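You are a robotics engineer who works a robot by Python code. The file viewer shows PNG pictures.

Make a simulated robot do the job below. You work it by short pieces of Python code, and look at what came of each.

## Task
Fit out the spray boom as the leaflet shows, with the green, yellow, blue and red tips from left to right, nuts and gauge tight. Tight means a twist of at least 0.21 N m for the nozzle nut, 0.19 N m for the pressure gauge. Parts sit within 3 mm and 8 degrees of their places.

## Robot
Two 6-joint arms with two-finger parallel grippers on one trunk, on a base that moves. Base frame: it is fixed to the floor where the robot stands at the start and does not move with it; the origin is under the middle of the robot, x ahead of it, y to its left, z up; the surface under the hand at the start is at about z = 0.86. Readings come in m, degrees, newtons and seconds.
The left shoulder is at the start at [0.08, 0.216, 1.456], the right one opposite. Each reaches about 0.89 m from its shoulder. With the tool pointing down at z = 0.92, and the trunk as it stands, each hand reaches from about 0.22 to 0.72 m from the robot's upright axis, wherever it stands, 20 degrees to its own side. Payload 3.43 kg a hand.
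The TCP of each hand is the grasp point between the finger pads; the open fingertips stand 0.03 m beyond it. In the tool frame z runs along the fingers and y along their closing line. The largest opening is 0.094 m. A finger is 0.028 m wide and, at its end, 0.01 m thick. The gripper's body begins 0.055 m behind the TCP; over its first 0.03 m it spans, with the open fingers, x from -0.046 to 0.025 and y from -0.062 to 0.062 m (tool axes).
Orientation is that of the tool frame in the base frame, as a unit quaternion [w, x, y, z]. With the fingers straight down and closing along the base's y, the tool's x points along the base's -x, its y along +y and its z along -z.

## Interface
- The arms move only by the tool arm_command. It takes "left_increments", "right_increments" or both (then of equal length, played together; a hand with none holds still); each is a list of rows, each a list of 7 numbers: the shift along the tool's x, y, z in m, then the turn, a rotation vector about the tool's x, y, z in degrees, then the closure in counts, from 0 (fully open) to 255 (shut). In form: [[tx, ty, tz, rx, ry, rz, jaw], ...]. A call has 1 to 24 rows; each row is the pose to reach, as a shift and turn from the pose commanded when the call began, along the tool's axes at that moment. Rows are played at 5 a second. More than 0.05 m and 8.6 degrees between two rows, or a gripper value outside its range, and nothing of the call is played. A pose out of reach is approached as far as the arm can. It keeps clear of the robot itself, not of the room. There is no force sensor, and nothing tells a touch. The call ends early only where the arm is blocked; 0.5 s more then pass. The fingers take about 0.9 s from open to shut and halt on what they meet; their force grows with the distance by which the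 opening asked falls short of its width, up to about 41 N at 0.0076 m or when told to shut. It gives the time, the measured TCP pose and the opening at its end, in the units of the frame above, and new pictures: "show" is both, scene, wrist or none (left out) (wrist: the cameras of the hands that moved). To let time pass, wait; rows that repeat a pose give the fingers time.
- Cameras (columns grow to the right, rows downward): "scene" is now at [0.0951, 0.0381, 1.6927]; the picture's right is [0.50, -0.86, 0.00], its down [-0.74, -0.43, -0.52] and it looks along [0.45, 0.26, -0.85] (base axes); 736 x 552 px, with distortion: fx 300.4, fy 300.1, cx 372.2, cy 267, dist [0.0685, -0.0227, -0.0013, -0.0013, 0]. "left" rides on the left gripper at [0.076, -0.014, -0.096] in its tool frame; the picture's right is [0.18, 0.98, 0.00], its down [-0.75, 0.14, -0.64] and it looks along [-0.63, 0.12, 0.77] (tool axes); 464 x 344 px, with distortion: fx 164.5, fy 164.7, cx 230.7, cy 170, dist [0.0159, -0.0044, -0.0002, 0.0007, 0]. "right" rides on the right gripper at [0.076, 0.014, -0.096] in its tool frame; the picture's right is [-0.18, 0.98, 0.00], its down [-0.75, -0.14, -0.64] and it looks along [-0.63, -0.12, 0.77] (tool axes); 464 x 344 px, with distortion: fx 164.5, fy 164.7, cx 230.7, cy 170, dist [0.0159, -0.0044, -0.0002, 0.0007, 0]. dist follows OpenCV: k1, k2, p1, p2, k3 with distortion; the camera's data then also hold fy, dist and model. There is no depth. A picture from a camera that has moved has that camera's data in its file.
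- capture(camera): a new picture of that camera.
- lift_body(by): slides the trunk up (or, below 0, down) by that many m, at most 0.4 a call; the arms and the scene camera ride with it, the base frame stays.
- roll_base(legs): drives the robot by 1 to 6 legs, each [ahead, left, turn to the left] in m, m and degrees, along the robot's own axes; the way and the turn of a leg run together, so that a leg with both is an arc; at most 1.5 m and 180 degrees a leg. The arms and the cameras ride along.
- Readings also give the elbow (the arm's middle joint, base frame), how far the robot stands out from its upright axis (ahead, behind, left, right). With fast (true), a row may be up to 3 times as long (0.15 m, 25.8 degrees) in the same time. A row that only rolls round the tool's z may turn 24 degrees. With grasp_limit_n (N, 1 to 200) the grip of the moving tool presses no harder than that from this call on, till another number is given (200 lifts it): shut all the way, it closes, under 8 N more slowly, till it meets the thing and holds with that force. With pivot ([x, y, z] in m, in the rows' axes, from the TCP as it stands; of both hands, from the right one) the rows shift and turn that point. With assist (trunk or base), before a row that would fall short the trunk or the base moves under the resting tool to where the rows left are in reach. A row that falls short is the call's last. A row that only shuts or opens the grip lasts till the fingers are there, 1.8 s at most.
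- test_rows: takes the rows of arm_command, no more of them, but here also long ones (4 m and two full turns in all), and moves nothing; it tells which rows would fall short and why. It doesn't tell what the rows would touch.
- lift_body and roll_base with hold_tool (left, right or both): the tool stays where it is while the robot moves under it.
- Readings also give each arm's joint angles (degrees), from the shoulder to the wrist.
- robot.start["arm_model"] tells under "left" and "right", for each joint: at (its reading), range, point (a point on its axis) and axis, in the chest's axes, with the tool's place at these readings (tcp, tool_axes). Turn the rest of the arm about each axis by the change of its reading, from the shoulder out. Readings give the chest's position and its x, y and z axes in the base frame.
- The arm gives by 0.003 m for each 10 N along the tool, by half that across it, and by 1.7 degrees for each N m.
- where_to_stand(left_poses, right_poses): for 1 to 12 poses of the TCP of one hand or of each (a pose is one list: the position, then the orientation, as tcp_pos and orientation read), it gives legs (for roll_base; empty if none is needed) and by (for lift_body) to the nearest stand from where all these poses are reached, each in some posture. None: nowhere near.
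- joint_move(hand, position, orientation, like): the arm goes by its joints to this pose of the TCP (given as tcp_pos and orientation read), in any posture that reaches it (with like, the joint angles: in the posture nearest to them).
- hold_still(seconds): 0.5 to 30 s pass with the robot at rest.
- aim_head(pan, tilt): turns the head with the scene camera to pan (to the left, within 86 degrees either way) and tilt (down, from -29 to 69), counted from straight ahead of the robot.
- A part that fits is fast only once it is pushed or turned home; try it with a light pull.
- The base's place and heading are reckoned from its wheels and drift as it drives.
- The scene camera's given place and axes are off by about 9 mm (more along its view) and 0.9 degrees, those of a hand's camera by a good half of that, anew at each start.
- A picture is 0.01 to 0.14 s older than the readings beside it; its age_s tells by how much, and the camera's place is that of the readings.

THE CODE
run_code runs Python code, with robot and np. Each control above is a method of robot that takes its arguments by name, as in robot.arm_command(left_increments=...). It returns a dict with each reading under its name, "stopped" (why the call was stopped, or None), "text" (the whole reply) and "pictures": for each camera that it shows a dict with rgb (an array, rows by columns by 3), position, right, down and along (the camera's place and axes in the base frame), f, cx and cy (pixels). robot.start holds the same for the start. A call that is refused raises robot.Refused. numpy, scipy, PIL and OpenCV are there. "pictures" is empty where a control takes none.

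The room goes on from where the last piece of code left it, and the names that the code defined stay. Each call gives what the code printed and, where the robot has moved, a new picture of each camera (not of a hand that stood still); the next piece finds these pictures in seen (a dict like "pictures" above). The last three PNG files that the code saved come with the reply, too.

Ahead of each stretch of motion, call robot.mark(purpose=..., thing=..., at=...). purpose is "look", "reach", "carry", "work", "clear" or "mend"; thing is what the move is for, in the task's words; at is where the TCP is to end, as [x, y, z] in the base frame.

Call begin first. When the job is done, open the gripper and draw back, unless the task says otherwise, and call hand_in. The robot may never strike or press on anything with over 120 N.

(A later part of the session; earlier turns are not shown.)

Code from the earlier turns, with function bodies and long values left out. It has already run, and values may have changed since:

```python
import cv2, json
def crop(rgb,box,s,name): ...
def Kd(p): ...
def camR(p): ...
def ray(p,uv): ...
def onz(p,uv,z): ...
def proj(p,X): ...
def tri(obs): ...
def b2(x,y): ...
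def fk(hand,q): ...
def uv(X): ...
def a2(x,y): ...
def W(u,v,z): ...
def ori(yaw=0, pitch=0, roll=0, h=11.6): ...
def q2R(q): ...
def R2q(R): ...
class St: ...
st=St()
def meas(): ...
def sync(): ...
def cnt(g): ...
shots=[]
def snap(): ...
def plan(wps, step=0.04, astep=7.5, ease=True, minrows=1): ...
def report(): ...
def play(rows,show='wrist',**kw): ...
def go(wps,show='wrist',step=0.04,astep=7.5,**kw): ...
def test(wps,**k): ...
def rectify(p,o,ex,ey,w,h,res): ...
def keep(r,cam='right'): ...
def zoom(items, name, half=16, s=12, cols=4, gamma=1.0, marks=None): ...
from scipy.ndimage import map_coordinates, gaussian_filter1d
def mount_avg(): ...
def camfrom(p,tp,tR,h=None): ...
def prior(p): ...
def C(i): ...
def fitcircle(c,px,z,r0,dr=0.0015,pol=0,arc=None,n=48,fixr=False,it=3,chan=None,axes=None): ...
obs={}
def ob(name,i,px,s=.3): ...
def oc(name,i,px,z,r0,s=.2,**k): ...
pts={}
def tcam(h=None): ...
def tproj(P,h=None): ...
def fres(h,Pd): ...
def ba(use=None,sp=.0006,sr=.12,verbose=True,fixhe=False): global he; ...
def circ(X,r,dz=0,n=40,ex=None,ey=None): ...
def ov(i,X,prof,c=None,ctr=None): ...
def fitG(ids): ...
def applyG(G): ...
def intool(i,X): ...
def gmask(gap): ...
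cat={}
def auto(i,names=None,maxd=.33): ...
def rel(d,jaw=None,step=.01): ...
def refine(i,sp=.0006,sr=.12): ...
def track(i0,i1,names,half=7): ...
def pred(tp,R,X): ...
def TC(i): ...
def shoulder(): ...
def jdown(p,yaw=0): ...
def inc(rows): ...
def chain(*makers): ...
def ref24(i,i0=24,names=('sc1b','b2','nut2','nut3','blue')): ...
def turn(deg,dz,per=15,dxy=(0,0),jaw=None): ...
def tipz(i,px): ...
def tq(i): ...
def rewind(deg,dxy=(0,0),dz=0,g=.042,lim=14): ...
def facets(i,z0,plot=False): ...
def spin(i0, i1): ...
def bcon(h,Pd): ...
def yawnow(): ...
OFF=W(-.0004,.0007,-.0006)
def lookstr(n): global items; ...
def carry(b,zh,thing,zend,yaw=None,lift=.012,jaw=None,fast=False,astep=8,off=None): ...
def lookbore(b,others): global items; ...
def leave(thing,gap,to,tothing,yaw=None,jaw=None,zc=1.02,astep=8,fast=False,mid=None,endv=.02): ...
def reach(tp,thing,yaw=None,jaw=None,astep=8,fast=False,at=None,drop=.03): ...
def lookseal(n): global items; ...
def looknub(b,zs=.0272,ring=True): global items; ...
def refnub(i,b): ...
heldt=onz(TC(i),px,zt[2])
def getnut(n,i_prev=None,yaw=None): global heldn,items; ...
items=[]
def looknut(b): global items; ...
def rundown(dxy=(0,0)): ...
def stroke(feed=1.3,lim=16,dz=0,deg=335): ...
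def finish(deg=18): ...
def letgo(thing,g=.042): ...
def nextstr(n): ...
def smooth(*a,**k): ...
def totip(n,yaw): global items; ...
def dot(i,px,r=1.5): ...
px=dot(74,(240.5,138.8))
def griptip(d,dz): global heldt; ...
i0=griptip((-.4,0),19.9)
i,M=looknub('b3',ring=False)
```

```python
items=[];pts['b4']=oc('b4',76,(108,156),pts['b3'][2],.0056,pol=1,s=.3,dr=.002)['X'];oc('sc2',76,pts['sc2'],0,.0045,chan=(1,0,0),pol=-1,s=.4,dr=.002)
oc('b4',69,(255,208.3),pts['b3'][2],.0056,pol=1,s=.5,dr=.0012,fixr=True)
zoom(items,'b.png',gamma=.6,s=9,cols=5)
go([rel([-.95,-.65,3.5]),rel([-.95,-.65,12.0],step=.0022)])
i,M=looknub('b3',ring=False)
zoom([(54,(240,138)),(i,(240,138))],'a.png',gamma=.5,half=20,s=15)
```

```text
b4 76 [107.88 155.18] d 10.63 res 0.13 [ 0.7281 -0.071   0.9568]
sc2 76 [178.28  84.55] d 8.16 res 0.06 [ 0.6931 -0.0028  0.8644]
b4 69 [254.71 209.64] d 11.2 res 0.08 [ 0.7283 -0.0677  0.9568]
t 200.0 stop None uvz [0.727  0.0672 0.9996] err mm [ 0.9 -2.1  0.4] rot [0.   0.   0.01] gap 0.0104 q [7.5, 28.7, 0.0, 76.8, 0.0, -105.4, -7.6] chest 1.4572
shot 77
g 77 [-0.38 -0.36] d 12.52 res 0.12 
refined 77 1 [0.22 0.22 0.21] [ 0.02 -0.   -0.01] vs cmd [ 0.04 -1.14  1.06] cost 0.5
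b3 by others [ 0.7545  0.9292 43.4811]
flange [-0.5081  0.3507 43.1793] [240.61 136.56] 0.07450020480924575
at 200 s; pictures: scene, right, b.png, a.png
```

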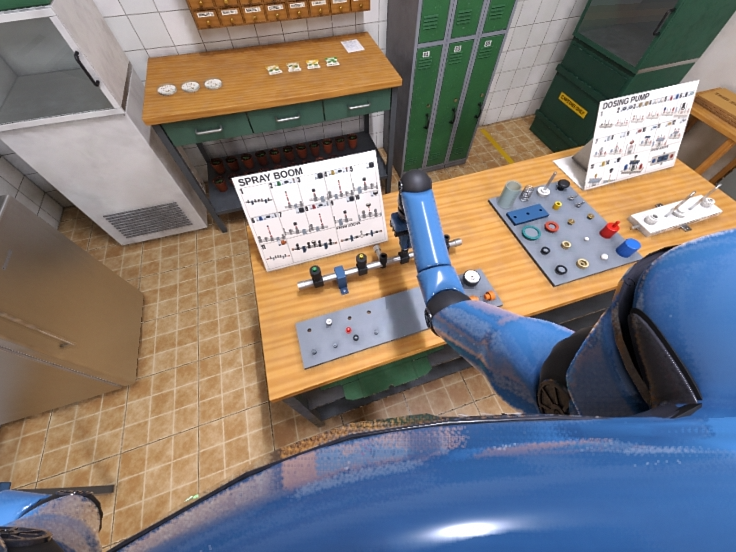

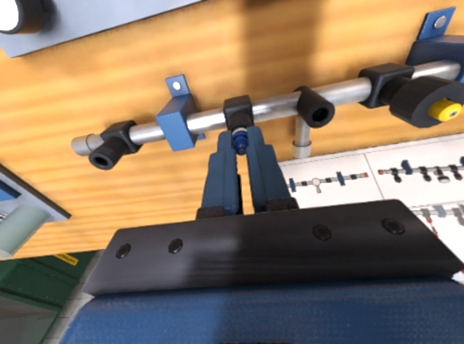

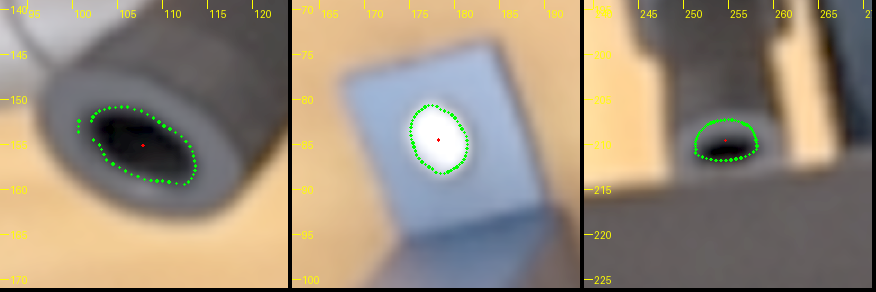

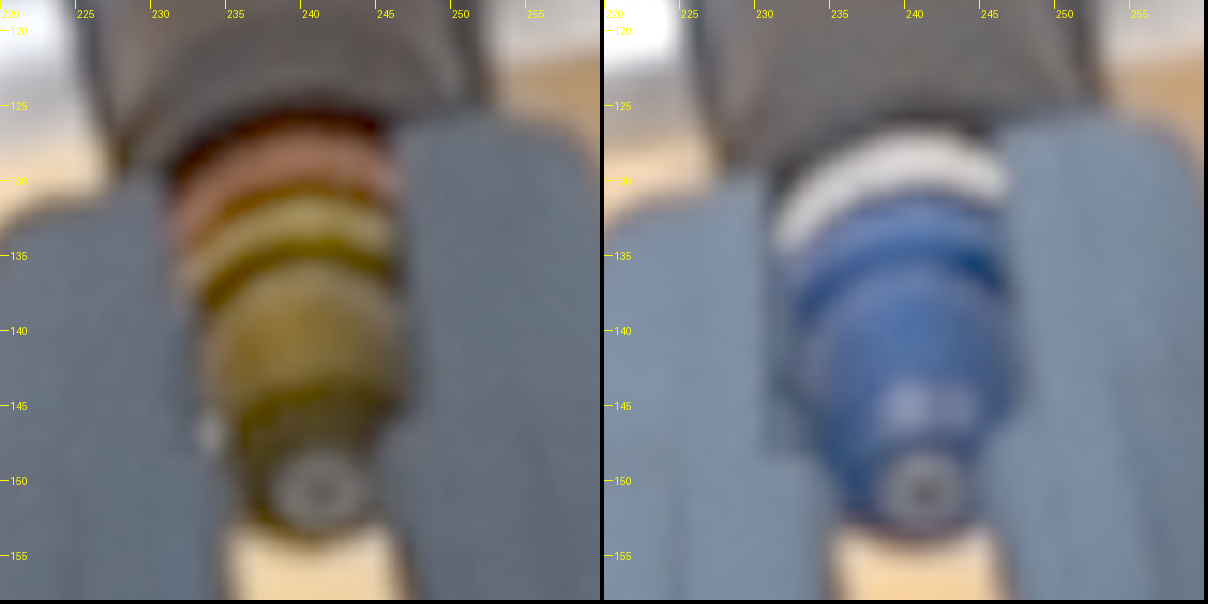

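```python
del obs['b4'][69]
i=leave('blue tip',.026,None,None,zc=1.024)
zoom([(55,(240,128)),(i,(240,128))],'c.png',gamma=.6,half=20,s=12)
cat['b4']=dict(r0=.0056,pol=1,s=.3)
items=[];auto(i);refine(i);px=dot(i,proj(C(i),pts['b3']+[0,0,.0242])[0]+[0,.7],2);print('tip top',px,uv(onz(C(i),px,pts['b3'][2]+.0242)-pts['b3'])*1e3)
getnut('nut3')
```

```text
t 201.6 stop None uvz [0.726  0.0689 1.0233] err mm [-0.1 -0.4 -0.7] rot [-0.1  -0.13  0.01] gap 0.0266 q [7.5, 29.3, 0.0, 80.2, 0.0, -109.4, -7.6] chest 1.4571
shot 78
g 78 [1.23 0.42] d 12.37 res 0.17 
b4 78 [ 2.42 -0.05] d 10.32 res 0.15 
refined 78 2 [-0.79 -1.27  0.64] [-0.12  0.01 -0.02] vs cmd [-0.49 -0.82  0.46] cost 8.0
tip top [242.2015 138.2212] [ 2.8754  0.8035 24.2   ]
t 204.0 stop None uvz [0.5468 0.0401 0.9075] err mm [-1.   0.   1.2] rot [-0.35  0.08  0.01] gap 0.0466 q [16.1, -0.5, 0.0, 100.3, 0.2, -100.1, -16.2] chest 1.4571
shot 79
nut3 79 [ 1.45 -0.24] d 12.07 res 0.11 
nut4 79 [ 1.1  -0.02] d 11.98 res 0.06 
refined 79 2 [ 0.01 -1.01 -0.08] [ 0.01  0.   -0.02] vs cmd [-0.81 -0.17  0.77] cost 2.9
nut3 [-0.8344 -0.9116 13.2973] [-0.7754 -0.8136 13.2973] 0.006032906061727813 0.07858131160188675
at 204 s; pictures: scene, right, c.png, a.png
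```

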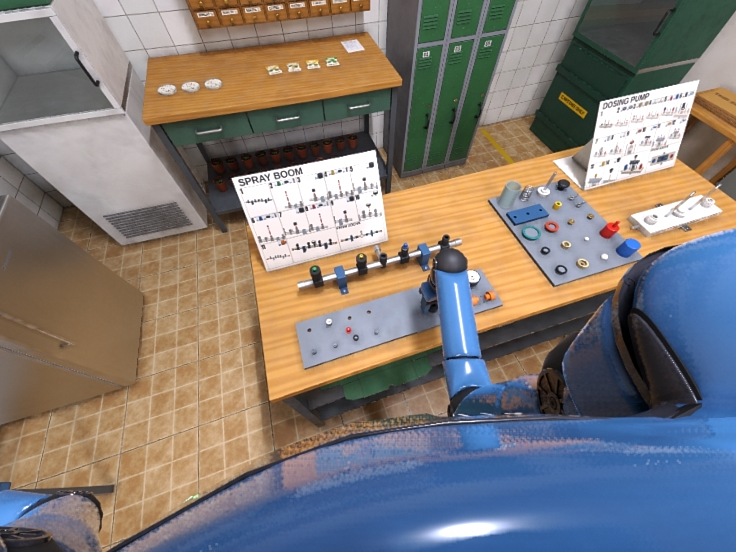

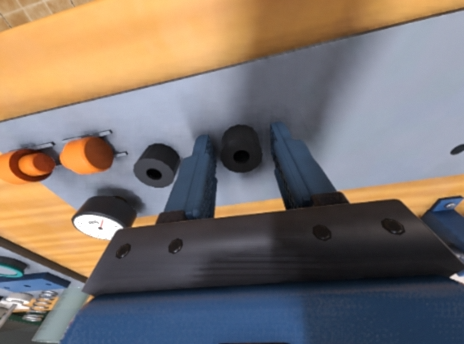

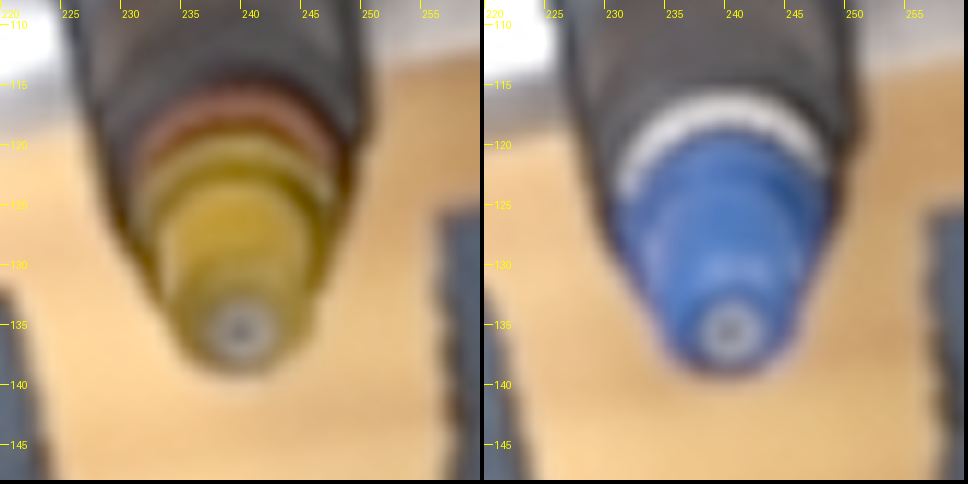

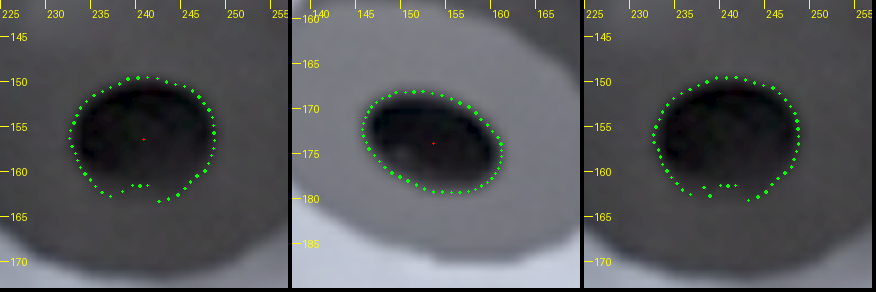

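```python
go([rel([-.8,-.8,.6]),(None,None,255)],grasp_limit_n=16,show=None)
heldn=np.array([0,0,.0127]);cat.pop('nut3')
carry('b3',1.027,'nozzle nut',.985,yaw=(0,159.5),fast=True,astep=15,off=W(.0009,.0008,-.0003))
looknut('b3')
```

```text
t 205.5 stop None uvz [0.5479 0.0382 0.9046] err mm [-0.7 -1.  -1.1] rot [-0.24  0.09  0.01] gap 0.0314 q [16.2, -0.2, 0.0, 99.9, 0.2, -100.0, -16.3] chest 1.4572
clear [(68, -16), (50, -8), (33, -1), (13, 2), (1, 4), (0, 0)] j6 112.9
t 209.0 stop None uvz [0.7259 0.0693 1.0265] err mm [-0.4 -0.7 -0.2] rot [-0.01 -0.11  0.16] gap 0.0314 q [7.4, 29.5, 0.0, 80.2, 0.1, -109.9, -166.8] chest 1.4572
shot 80
b4 80 [-0.56  0.55] d 12.24 res 0.16 
refined 80 1 [ 0.15 -0.2   0.08] [-0.02 -0.01  0.01] vs cmd [-0.5  -0.63 -0.23] cost 0.2
b3 [-0.2004  0.2312 69.6899] flange [-0.2343  0.1248 69.3898] nut [ 0.451  -0.0199 12.7   ]
at 209 s; pictures: scene, right, a.png, b.png
```

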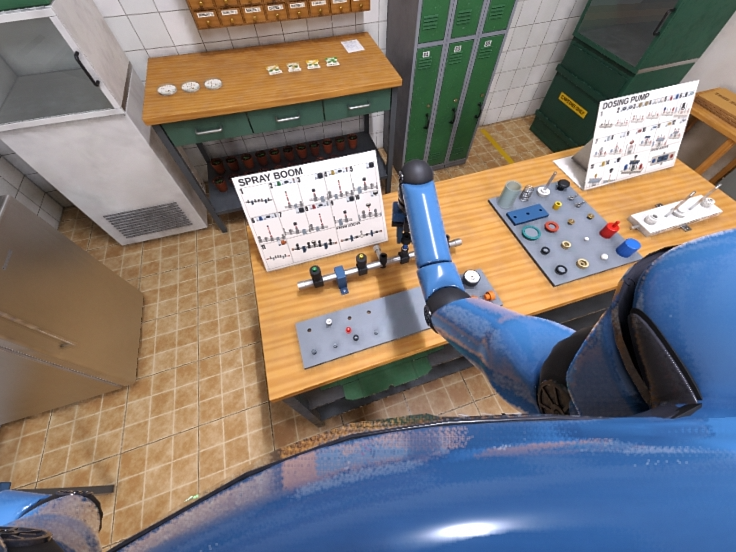

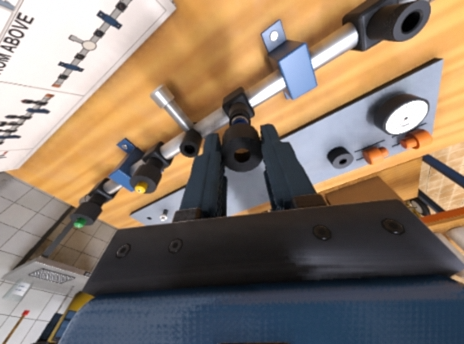

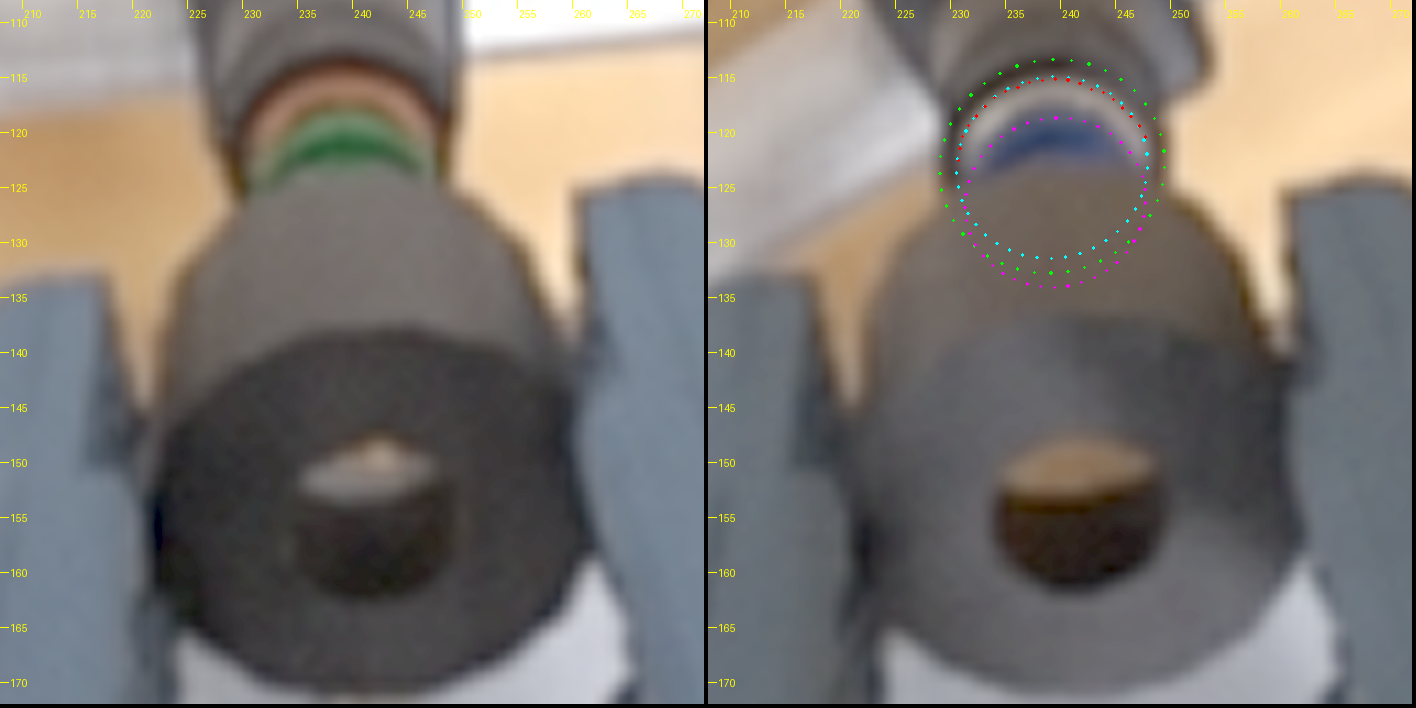

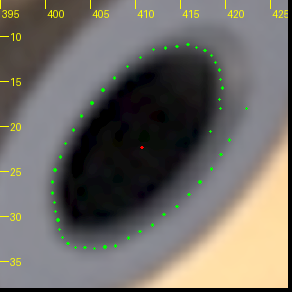

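```python
go([rel([0,.1,12],step=.012),rel([0,.1,27],step=.008),rel([0,.1,39.2],step=.0025)])
i=len(shots)-1;tq(i);facets(i,.0127)
zoom([(58,(240,145)),(i,(240,145))],'a.png',gamma=.5,half=32,s=11)
```

```text
t 211.3 stop None uvz [0.726  0.0675 0.9881] err mm [-0.2 -2.4  0.6] rot [ 0.1  -0.24  0.28] gap 0.0314 q [7.5, 28.4, 0.0, 75.0, 0.1, -103.6, -166.8] chest 1.4571
shot 81
twist lag deg: cam 0.36 tcp 0.28  j7 lag 0.2  dz mm 0.02
81 0.0314 [ 0.33 -0.22 12.7 ] 31.8 n12 0.05@9.0  n14 0.05@8.3  n16 0.12@0.2  n18 0.16@0.5  n20 0.01@-4.8
at 211 s; pictures: scene, right, a.png
```

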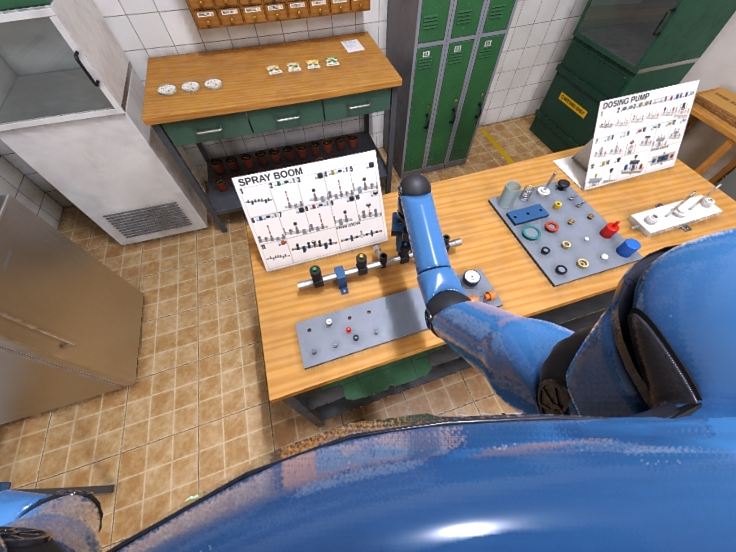

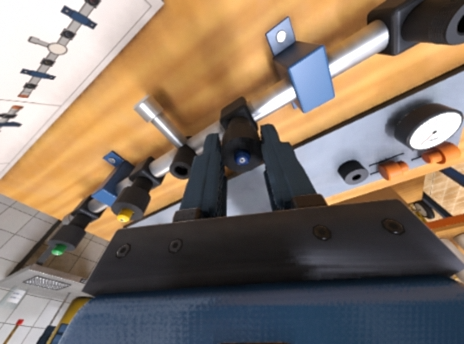

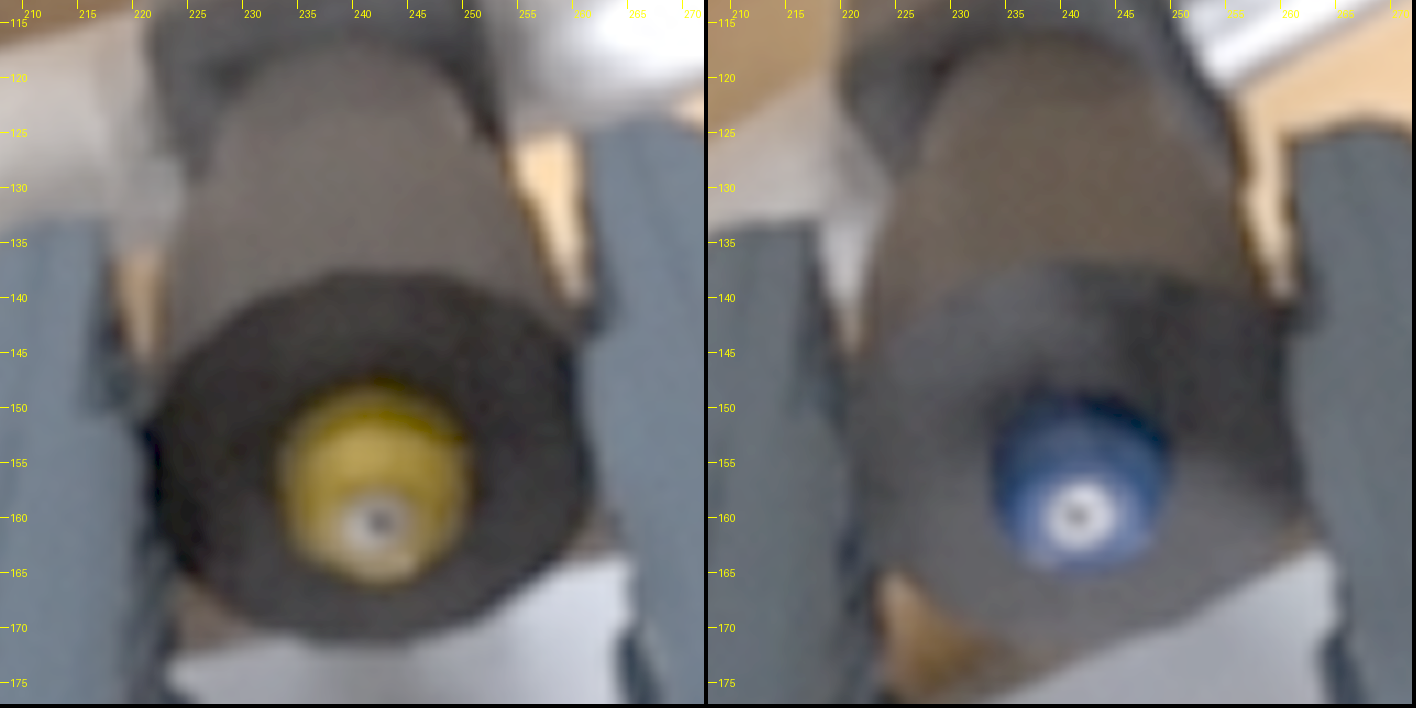

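```python
i1=rundown(dxy=(-.4,0))
i2=stroke(dz=1.0)
i3=stroke(dz=0.3)
zoom([(i1,(240,145)),(i2,(240,145)),(i3,(240,145))],'a.png',gamma=.5,half=32,s=8)
```

```text
t 215.3 stop None uvz [0.7237 0.0687 0.9853] err mm [-2.1 -1.2  1.7] rot [0.   0.   0.23] gap 0.0312 q [7.4, 28.2, 0.0, 74.9, -0.1, -103.1, 168.3] chest 1.4567
shot 82
twist lag deg: cam 0.23 tcp 0.23  j7 lag 0.2  dz mm 1.57
82 0.0312 [ 0.45  0.05 12.8 ] 31.6 n12 0.06@-12.7  n14 0.03@0.7  n16 0.14@1.9  n18 0.11@3.3  n20 0.05@6.3
t 220.0 stop None uvz [0.7263 0.0684 0.9831] err mm [ 0.5 -1.5  0.5] rot [ 0.    0.   -0.07] gap 0.0301 q [7.4, 28.2, 0.0, 74.6, 0.0, -102.7, -167.1] chest 1.4567
t 223.8 stop None uvz [0.7259 0.069  0.9823] err mm [ 0.1 -0.9  1. ] rot [-0.03  0.23  0.12] gap 0.03 q [7.5, 28.0, 0.0, 74.6, 0.1, -102.4, 168.1] chest 1.4567
shot 83
twist lag deg: cam 0.05 tcp 0.12  j7 lag 0.1  dz mm 0.09
83 0.03 [-0.28  0.09 11.  ] 31.5 n12 0.04@-7.6  n14 0.12@-0.8  n16 0.17@-0.6  n18 0.08@-0.8  n20 0.04@3.6
t 229.2 stop None uvz [0.7259 0.0683 0.9798] err mm [ 0.1 -1.6 -1.2] rot [ 0.11 -0.01 -0.07] gap 0.0313 q [7.5, 28.2, 0.0, 74.1, 0.1, -102.4, -167.2] chest 1.4565
t 233.2 stop None uvz [0.726  0.0689 0.9797] err mm [ 0.2 -1.   0. ] rot [-0.02  0.11  0.12] gap 0.0313 q [7.4, 28.0, 0.0, 74.3, 0.0, -102.2, 168.0] chest 1.4574
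shot 84
twist lag deg: cam 0.01 tcp 0.12  j7 lag 359.9  dz mm 0.2
84 0.0313 [-1.14  0.   11.  ] 31.9 n12 0.02@10.0  n14 0.10@-2.6  n16 0.17@-2.5  n18 0.07@-1.5  n20 0.04@5.2
at 233 s; pictures: scene, right, a.png
```

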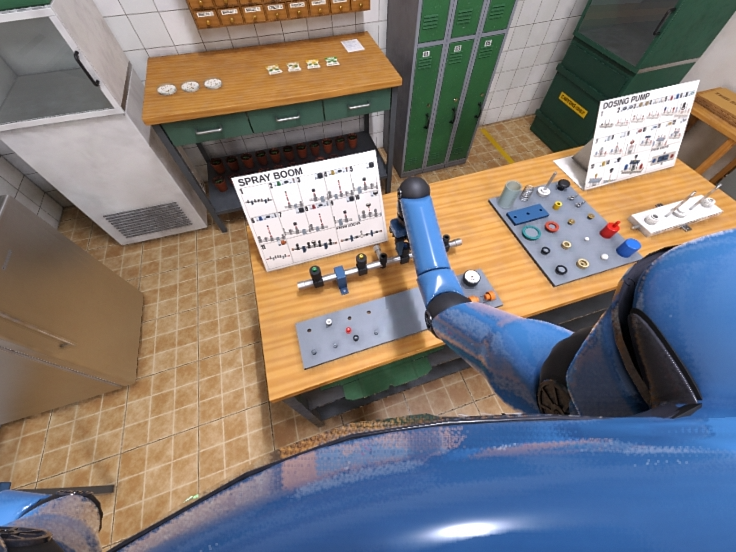

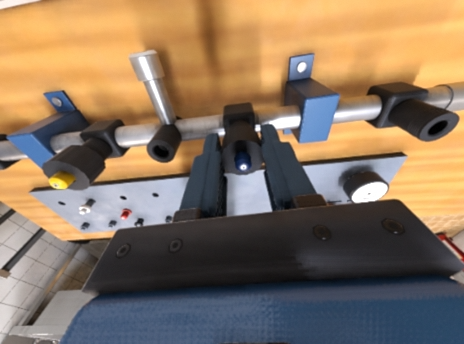

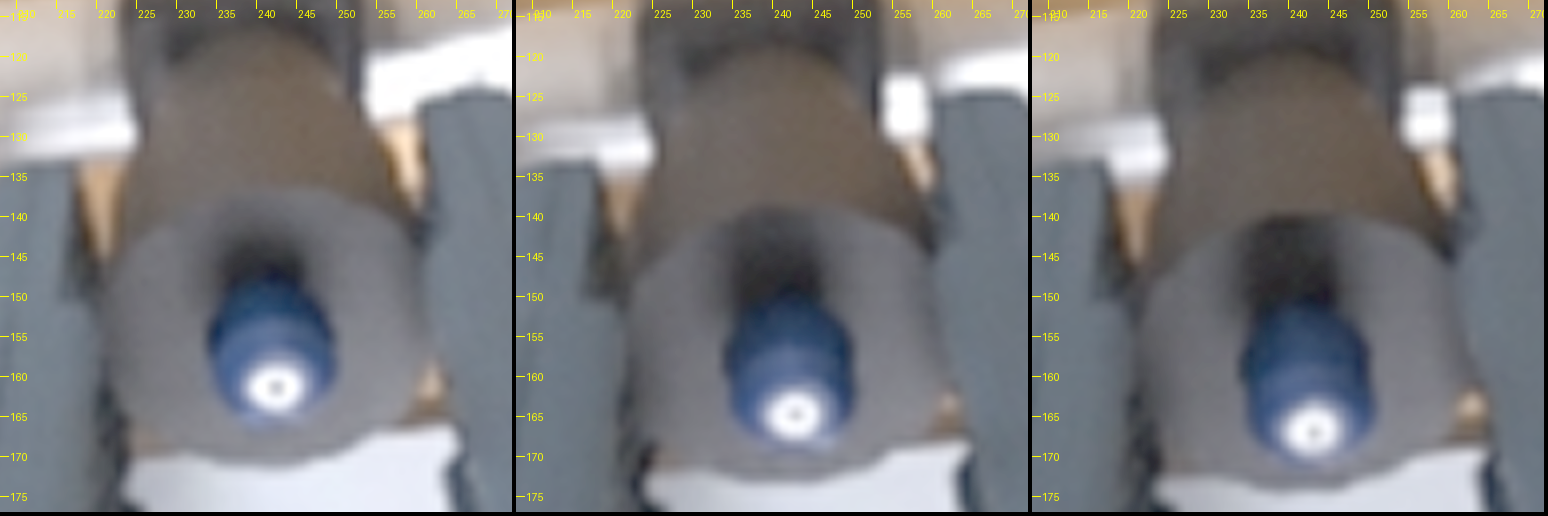

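```python
rewind(205,lim=30)
play(turn(100,.4,per=14),fast=True)
i=len(shots)-1;tq(i);facets(i,.0102);print('free phase',(-2.7+205+11.25)%22.5-11.25)
i=finish()
```

```text
t 236.9 stop None uvz [0.7243 0.0691 0.9808] err mm [-1.5 -0.8  1.1] rot [-0.11 -0.04 -0.12] gap 0.0301 q [7.4, 28.0, 0.0, 74.3, 0.0, -102.3, -37.1] chest 1.4574
t 239.1 stop None uvz [0.7241 0.0687 0.9805] err mm [-1.7 -1.2  1.2] rot [-0.06 -0.1   0.18] gap 0.0301 q [7.4, 28.0, 0.0, 74.3, 0.0, -102.2, 63.2] chest 1.4574
shot 85
twist lag deg: cam 0.16 tcp 0.18  j7 lag 0.1  dz mm 1.01
85 0.0301 [ 0.28 -0.31 10.2 ] 31.4 n12 0.06@-2.4  n14 0.10@-1.8  n16 0.10@-0.5  n18 0.12@-1.2  n20 0.05@-3.6
free phase -0.19999999999998863
t 240.8 stop None uvz [0.724  0.0687 0.9805] err mm [-1.8 -1.2  1.2] rot [ 0.09 -0.07 -0.3 ] gap 0.0297 q [7.4, 28.1, 0.0, 74.2, -0.1, -102.2, 80.8] chest 1.4569
shot 86
twist lag deg: cam -0.27 tcp -0.30  j7 lag 359.7  dz mm 0.92
86 0.0297 [ 0.09 -0.19 10.2 ] 31.5 n12 0.03@-13.7  n14 0.11@-1.1  n16 0.10@-0.3  n18 0.02@4.1  n20 0.03@-8.0
at 241 s; pictures: scene, right
```

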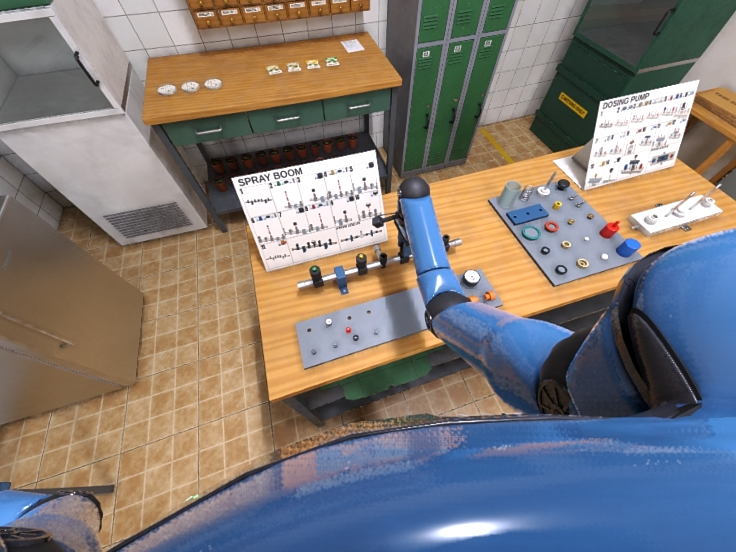

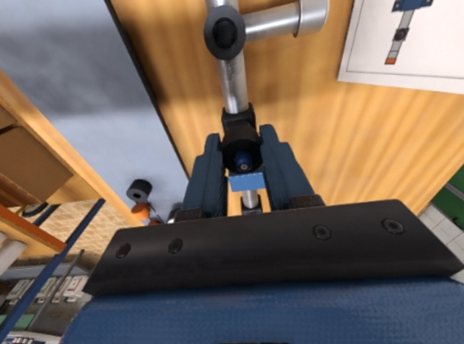

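```python
play(turn(16,0,per=3.2));i=len(shots)-1;tq(i);facets(i,.0102)
```

```text
t 242.0 stop None uvz [0.724  0.0687 0.9804] err mm [-1.8 -1.2  1.1] rot [-0.   -0.16 -0.47] gap 0.0297 q [7.4, 28.1, 0.0, 74.1, -0.1, -102.2, 96.5] chest 1.4569
shot 87
twist lag deg: cam -0.49 tcp -0.47  j7 lag 359.4  dz mm 0.64
87 0.0297 [ 0.38 -0.06 10.2 ] 31.1 n12 0.04@0.2  n14 0.10@-1.5  n16 0.11@0.2  n18 0.10@0.9  n20 0.04@6.4
at 242 s; pictures: scene, right
```

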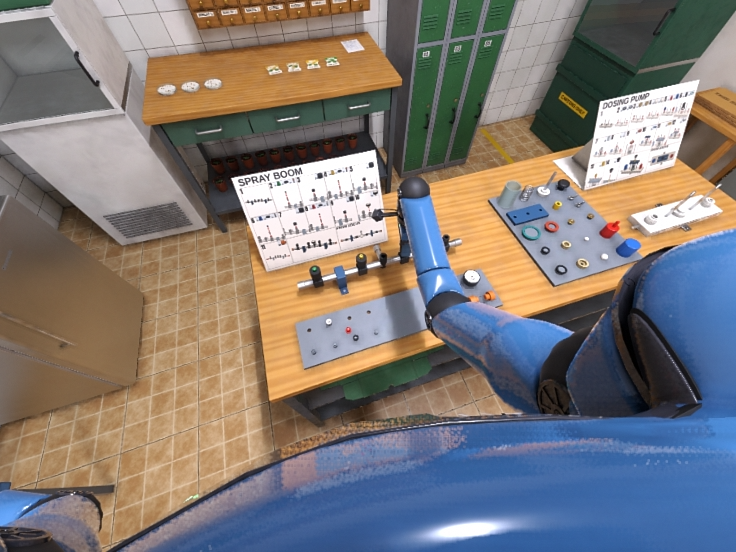

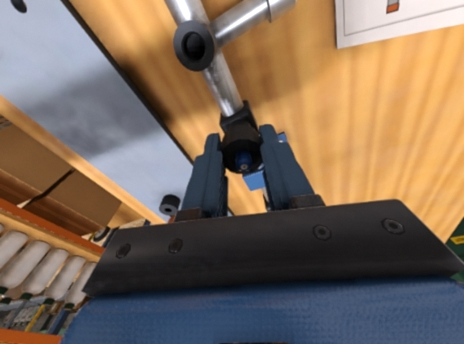

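```python
play(turn(15,0,per=3.0));i=len(shots)-1;tq(i);facets(i,.0102)
```

```text
t 243.4 stop None uvz [0.7239 0.0688 0.9804] err mm [-1.9 -1.1  1.1] rot [-0.03 -0.16 -0.59] gap 0.0297 q [7.3, 28.0, 0.0, 74.3, -0.2, -102.3, 111.5] chest 1.4569
shot 88
twist lag deg: cam -0.47 tcp -0.59  j7 lag 359.3  dz mm -0.0
88 0.0297 [ 0.37 -0.05 10.2 ] 31.0 n12 0.04@-14.3  n14 0.09@-1.1  n16 0.15@0.2  n18 0.07@-0.8  n20 0.06@-5.6
at 243 s; pictures: scene, right
```

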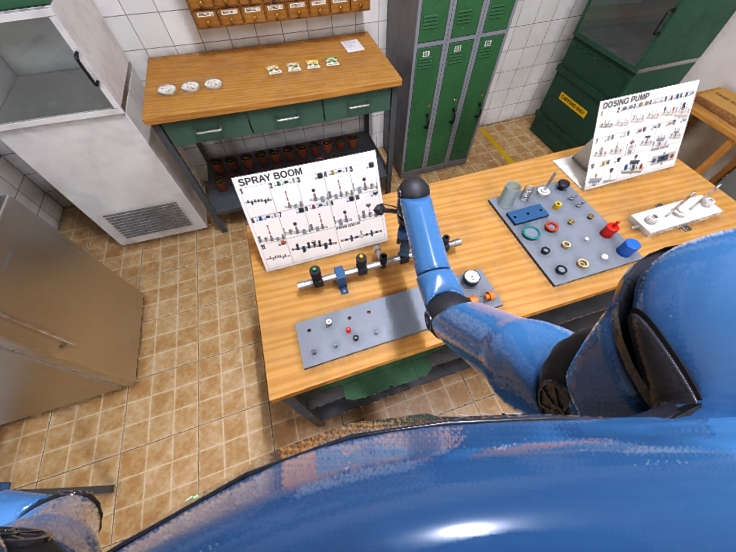

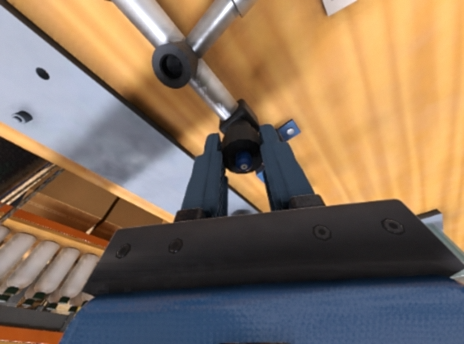

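```python
play(turn(14,0,per=2.8));i=len(shots)-1;tq(i);facets(i,.0102)
T3=letgo('nozzle nut')
```

```text
t 244.7 stop None uvz [0.7239 0.0688 0.9804] err mm [-1.9 -1.1  1.1] rot [-0.04 -0.16 -0.57] gap 0.0297 q [7.3, 28.0, 0.0, 74.2, -0.2, -102.3, 125.5] chest 1.4569
shot 89
twist lag deg: cam -0.51 tcp -0.57  j7 lag 359.3  dz mm 1.09
89 0.0297 [ 0.32 -0.04 10.2 ] 31.0 n12 0.01@-7.0  n14 0.11@-1.5  n16 0.15@-0.4  n18 0.05@-0.2  n20 0.05@-8.4
t 246.4 stop None uvz [0.7246 0.0695 0.9801] err mm [-1.2 -0.4  0.8] rot [-0.04 -0.16  0.2 ] gap 0.0421 q [7.3, 28.0, 0.0, 74.1, -0.2, -102.3, 126.3] chest 1.4566
shot 90
twist lag deg: cam 0.23 tcp 0.20  j7 lag 0.1  dz mm 0.64
spin 89 90 55 shift [-0.46  0.61 -0.13] turn deg [ 0.04 -0.11  0.88] res 0.1
twist N m 0.5193323462602414
at 246 s; pictures: scene, right
```

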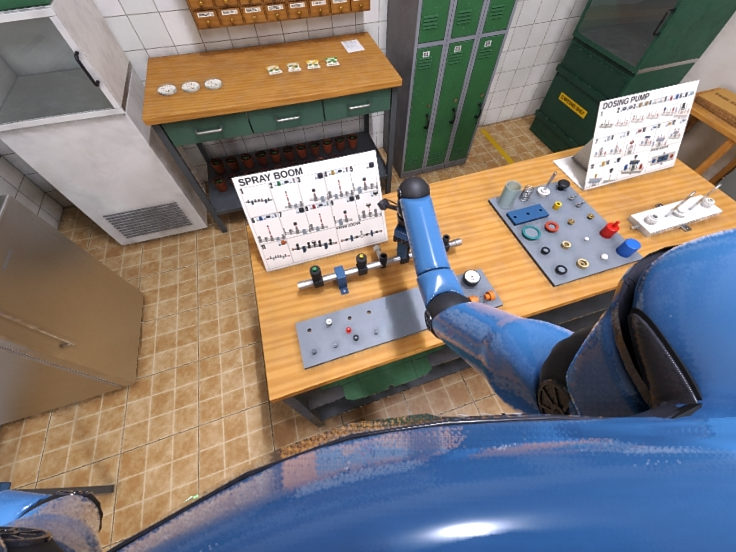

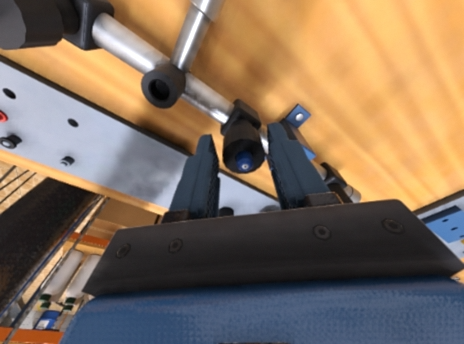

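```python
def lookstr(n):
    global items
    i=len(shots)-1;items=[];auto(i,[m for m in cat if m!=n]);refine(i)
    d=intool(i,pts[n]);print(n,'in tool',d*1e3)
    zoom([(65,(241,142)),(i,(241,142))],'a.png',gamma=.6,s=16);return d
held=nextstr('wh1')
```

```text
t 250.5 stop None uvz [0.5879 0.3473 0.9241] err mm [-0.5  0.4  1.7] rot [ 0.41 -0.04  0.15] gap 0.0202 q [-28.9, 12.6, 0.0, 87.3, 0.1, -100.1, 119.0] chest 1.4566
shot 91
refined 91 0 [0. 0. 0.] [0. 0. 0.] vs cmd [-0.   -0.36  1.92] cost 0.0
wh1 in tool [-0.3207  0.5517 33.2074]
at 250 s; pictures: scene, right, a.png
```

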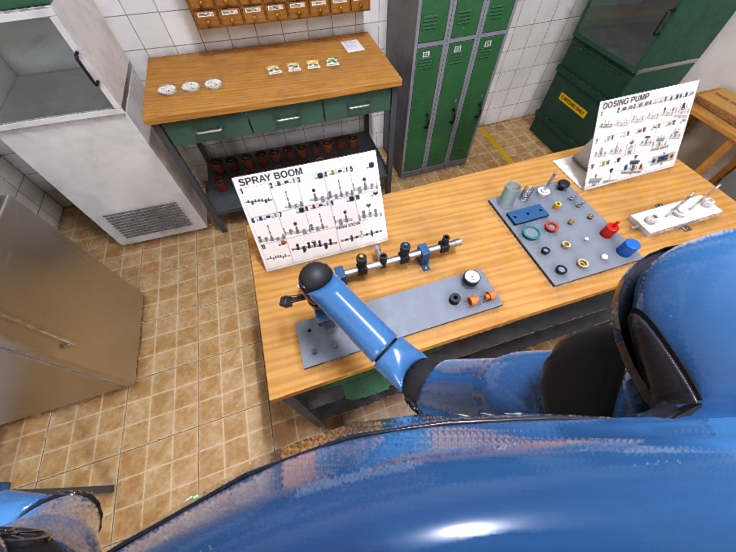

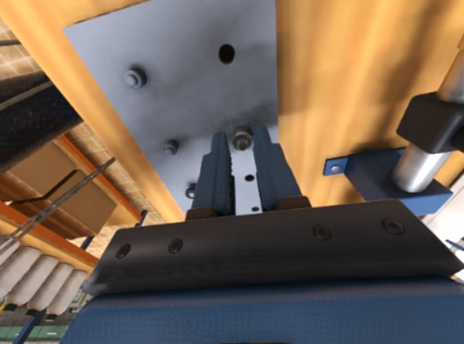

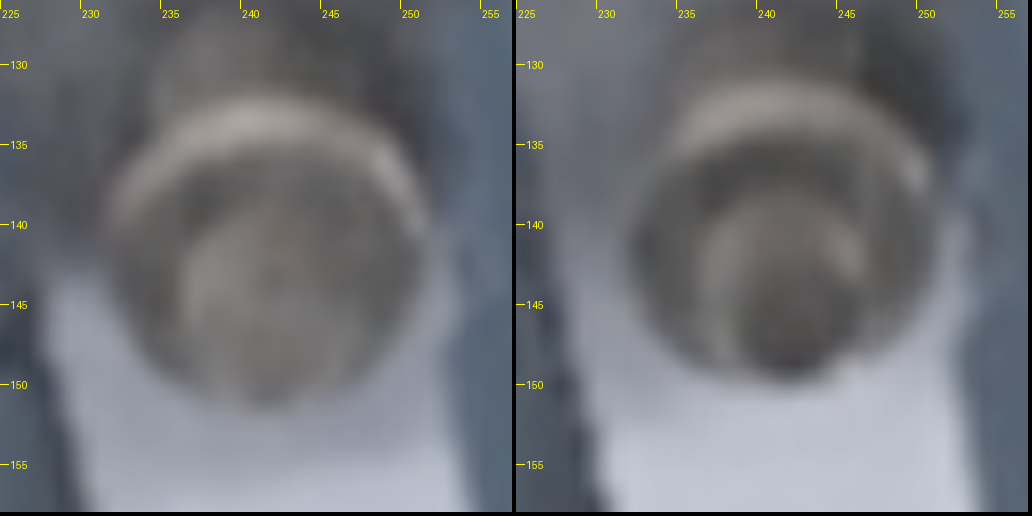

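```python
ba(verbose=False);print(uv(pts['b3']),uv(pts['b4']),uv(pts['g']))
def carry4(zh,thing,zend,lift,off,yaw=None):
    tp=np.array([pts['b4'][0],pts['b4'][1],zh])+off
    robot.mark(purpose='carry',thing=thing,at=[tp[0],tp[1],zend]);p0=st.p.copy()
    w=[p0+[0,0,.045],W(.625,.10,.99),W(.69,-.048,zh+.003),tp+[0,0,.004],tp]
    rows=chain(lambda:plan([(p0+[0,0,lift],None,None,lift)]),lambda:smooth(w,step=.045,yaw=yaw))
    assert max(jdown(r_[0])[0] for r_ in rows)<114
    return play(rows)
go([rel([0,.6,.9]),(None,None,255)],grasp_limit_n=10,show=None)
cat.pop('wh1')
carry4(1.031,'white strainer',.994,.012,W(-.0003,.0006,-.0003))
d=lookbore('b4',None)
```

```text
cost 194.4 dof 360 he mm [-5.66 -9.24  7.61] [0.24 0.16 0.55] deg [ 0.    0.1  -0.08] [0.05 0.07 0.05] F [0.0134 0.0008 0.0299]
[0.7253 0.0696 0.9569] [ 0.7282 -0.07    0.9568] [0.724  0.1393 0.9466]
t 252.4 stop None uvz [0.5889 0.3454 0.9223] err mm [-0.1 -1.4  0.8] rot [ 0.41 -0.04  0.15] gap 0.0072 q [-28.8, 12.7, 0.0, 86.9, 0.1, -99.9, 118.9] chest 1.4567
Traceback (most recent call last):
  File "code106", line 12, in <module>
    carry4(1.031,'white strainer',.994,.012,W(-.0003,.0006,-.0003))
    ~~~~~~^^^^^^^^^^^^^^^^^^^^^^^^^^^^^^^^^^^^^^^^^^^^^^^^^^^^^^^^^
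  File "code106", line 9, in carry4
    return play(rows)
  File "code6", line 44, in play
    r=robot.arm_command(right_increments=inc(ch),**a);st.r=r
Refused: row 7 steps farther than a row can; nothing moved
at 252 s; pictures: scene, right
```

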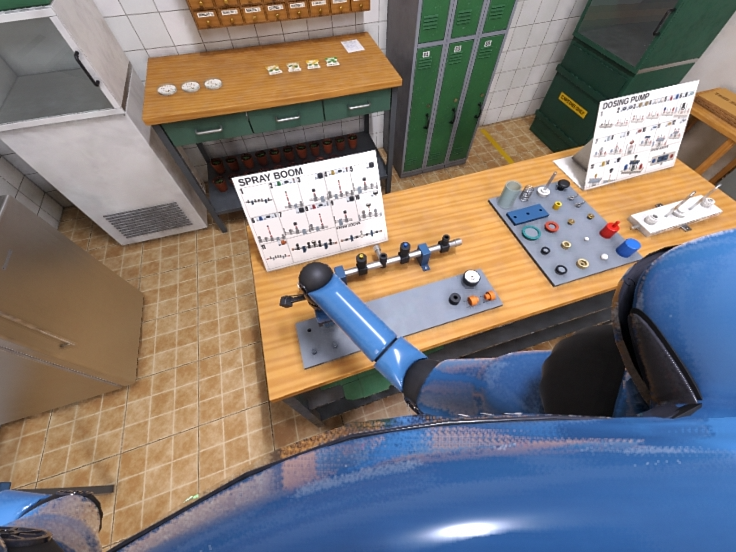

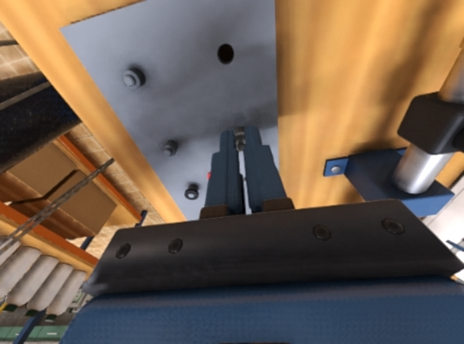

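```python
def carry4(zh,thing,zend,lift,off,yaw=None):
    tp=np.array([pts['b4'][0],pts['b4'][1],zh])+off
    robot.mark(purpose='carry',thing=thing,at=[tp[0],tp[1],zend]);p0=st.p.copy()
    w=[p0+[0,0,.045],W(.625,.10,.99),W(.69,-.048,zh+.003),tp+[0,0,.004],tp]
    rows=chain(lambda:plan([(p0+[0,0,lift],None,None,lift)]),lambda:smooth(w,step=.039,yaw=yaw))
    assert max(jdown(r_[0])[0] for r_ in rows)<114
    return play(rows)
carry4(1.031,'white strainer',.994,.012,W(-.0003,.0006,-.0003))
d=lookbore('b4',None)
```

```text
t 256.5 stop None uvz [ 0.727  -0.0691  1.0292] err mm [-1.   0.3 -1.5] rot [0.   0.   0.15] gap 0.0072 q [21.7, 36.1, 0.0, 69.5, 0.1, -105.6, 68.4] chest 1.4566
shot 92
nut4 92 [0.46 0.34] d 11.4 res 0.11 
refined 92 1 [-0.13  0.29  0.06] [ 0.02  0.03 -0.03] vs cmd [-0.18 -0.1  -0.89] cost 0.5
by others [-0.5568  0.3892 72.9728]
b4 92 [239.16 122.65] d 11.2 res 0.07 [ 0.728  -0.0702  0.9568]
refined 92 2 [0.06 0.43 0.07] [ 0.02  0.04 -0.01] vs cmd [ 0.01  0.03 -0.88] cost 0.9
b4 in tool [-0.6997  0.2189 72.9842] [-0.8963 -0.012  72.9838]
at 256 s; pictures: scene, right, b.png, a.png
```

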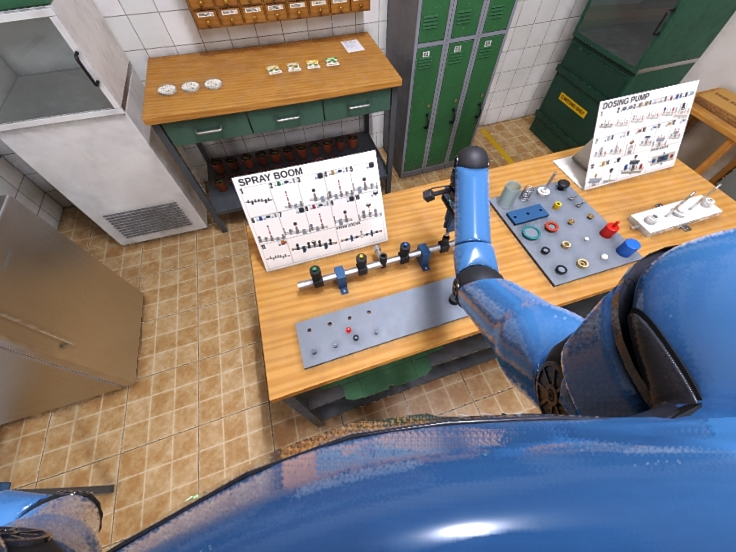

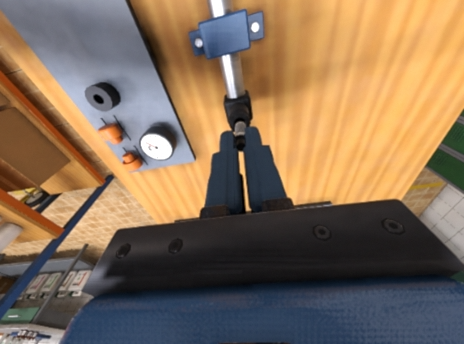

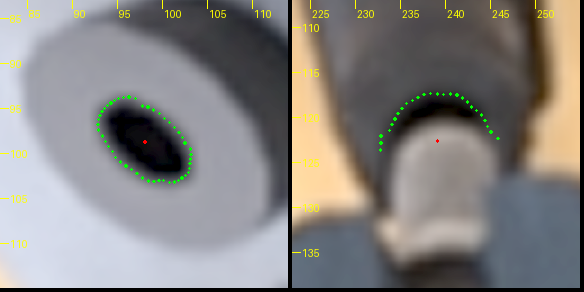

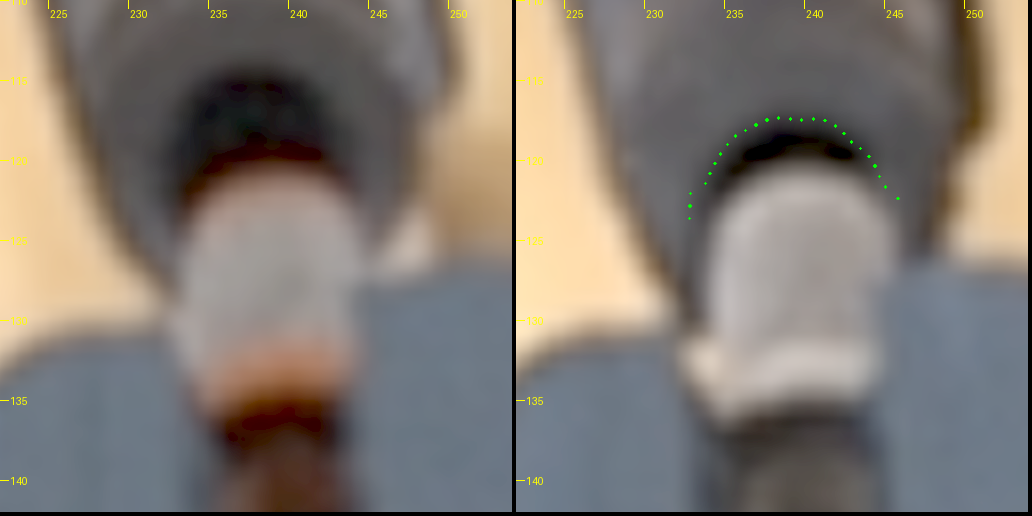

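```python
go([rel([-1.0,-.45,6.5],step=.007),rel([-1.0,-.45,15.5],step=.003)])
i=len(shots)-1
zoom([(67,(238,130)),(i,(238,130))],'a.png',gamma=.5,half=20,s=14)
```

```text
t 258.1 stop None uvz [ 0.7267 -0.0717  1.0152] err mm [-0.8 -1.3  0. ] rot [-0.16 -0.02  0.15] gap 0.0073 q [21.8, 35.5, 0.0, 67.9, 0.1, -103.3, 68.3] chest 1.4567
shot 93
at 258 s; pictures: scene, right, a.png
```

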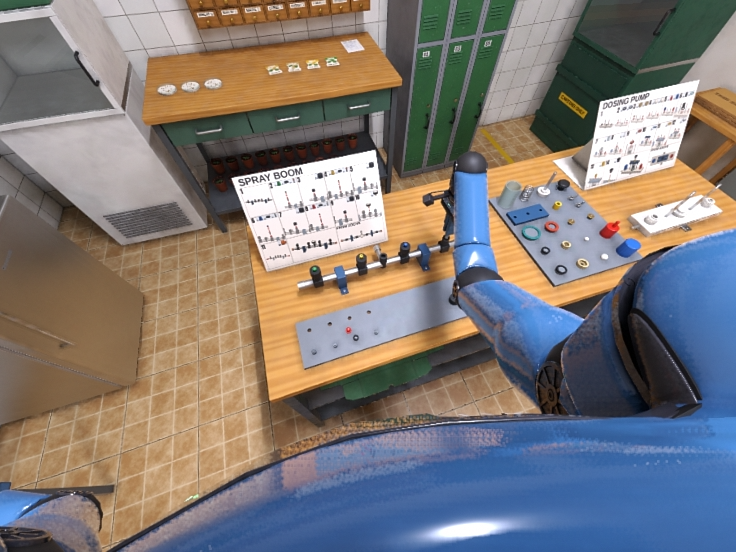

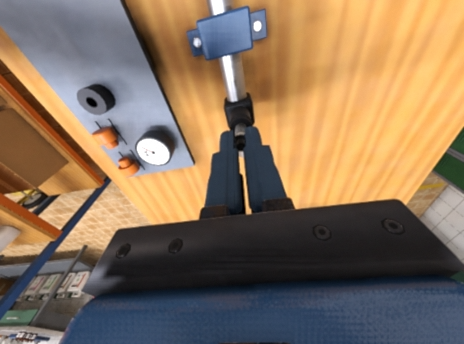

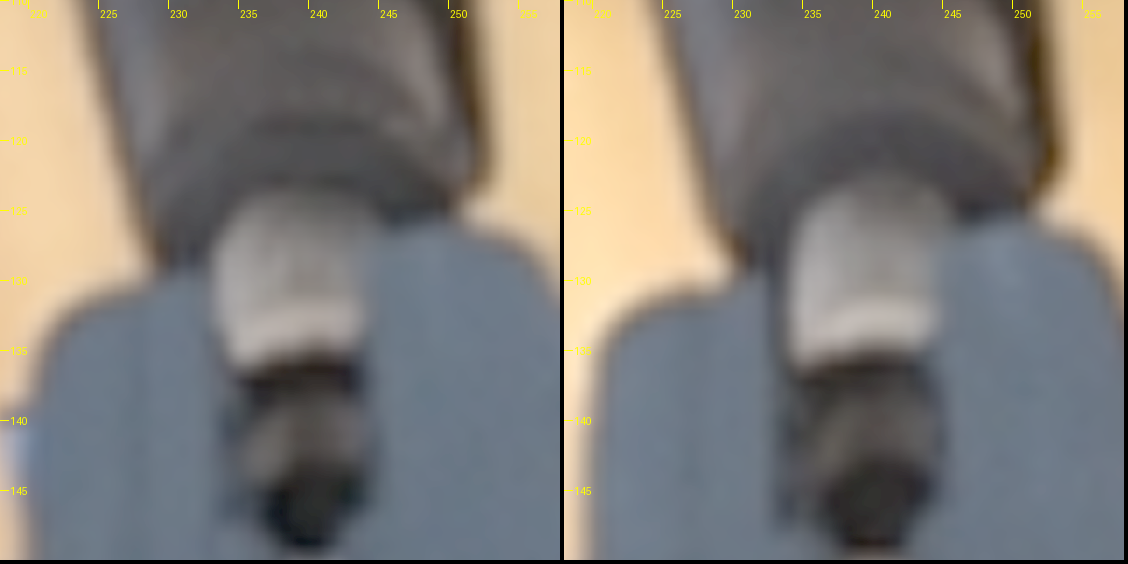

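```python
go([rel([0,.45,20],step=.0065),rel([0,.45,24])])
i=leave('white strainer',.026,None,None)
zoom([(i-1,(240,135)),(69,(240,125)),(i,(240,125))],'c.png',gamma=.6,half=20,s=12)
cat.pop('b4')
X=pts['s3'];reach(np.array([X[0],X[1],.9103])+OFF,'seal',yaw=(-90,0))
held=lookseal('s3')
```

```text
t 259.5 stop None uvz [ 0.7268 -0.0717  0.9936] err mm [-1.1 -1.3  2.4] rot [-0.16 -0.02  0.15] gap 0.0072 q [21.8, 35.2, 0.0, 64.4, 0.1, -99.4, 68.3] chest 1.4567
shot 94
t 261.3 stop None uvz [ 0.7271 -0.0709  1.0193] err mm [-0.8 -0.5 -0.7] rot [-0.16 -0.02  0.15] gap 0.0263 q [21.8, 35.5, 0.0, 68.7, 0.1, -104.0, 68.3] chest 1.4566
shot 95
Traceback (most recent call last):
  File "code109", line 6, in <module>
    X=pts['s3'];reach(np.array([X[0],X[1],.9103])+OFF,'seal',yaw=(-90,0))
                ~~~~~^^^^^^^^^^^^^^^^^^^^^^^^^^^^^^^^^^^^^^^^^^^^^^^^^^^^
  File "code71", line 18, in reach
    assert max(jdown(r_[0])[0] for r_ in rows)<114
           ^^^^^^^^^^^^^^^^^^^^^^^^^^^^^^^^^^^^^^^
AssertionError
at 261 s; pictures: scene, right, c.png
```

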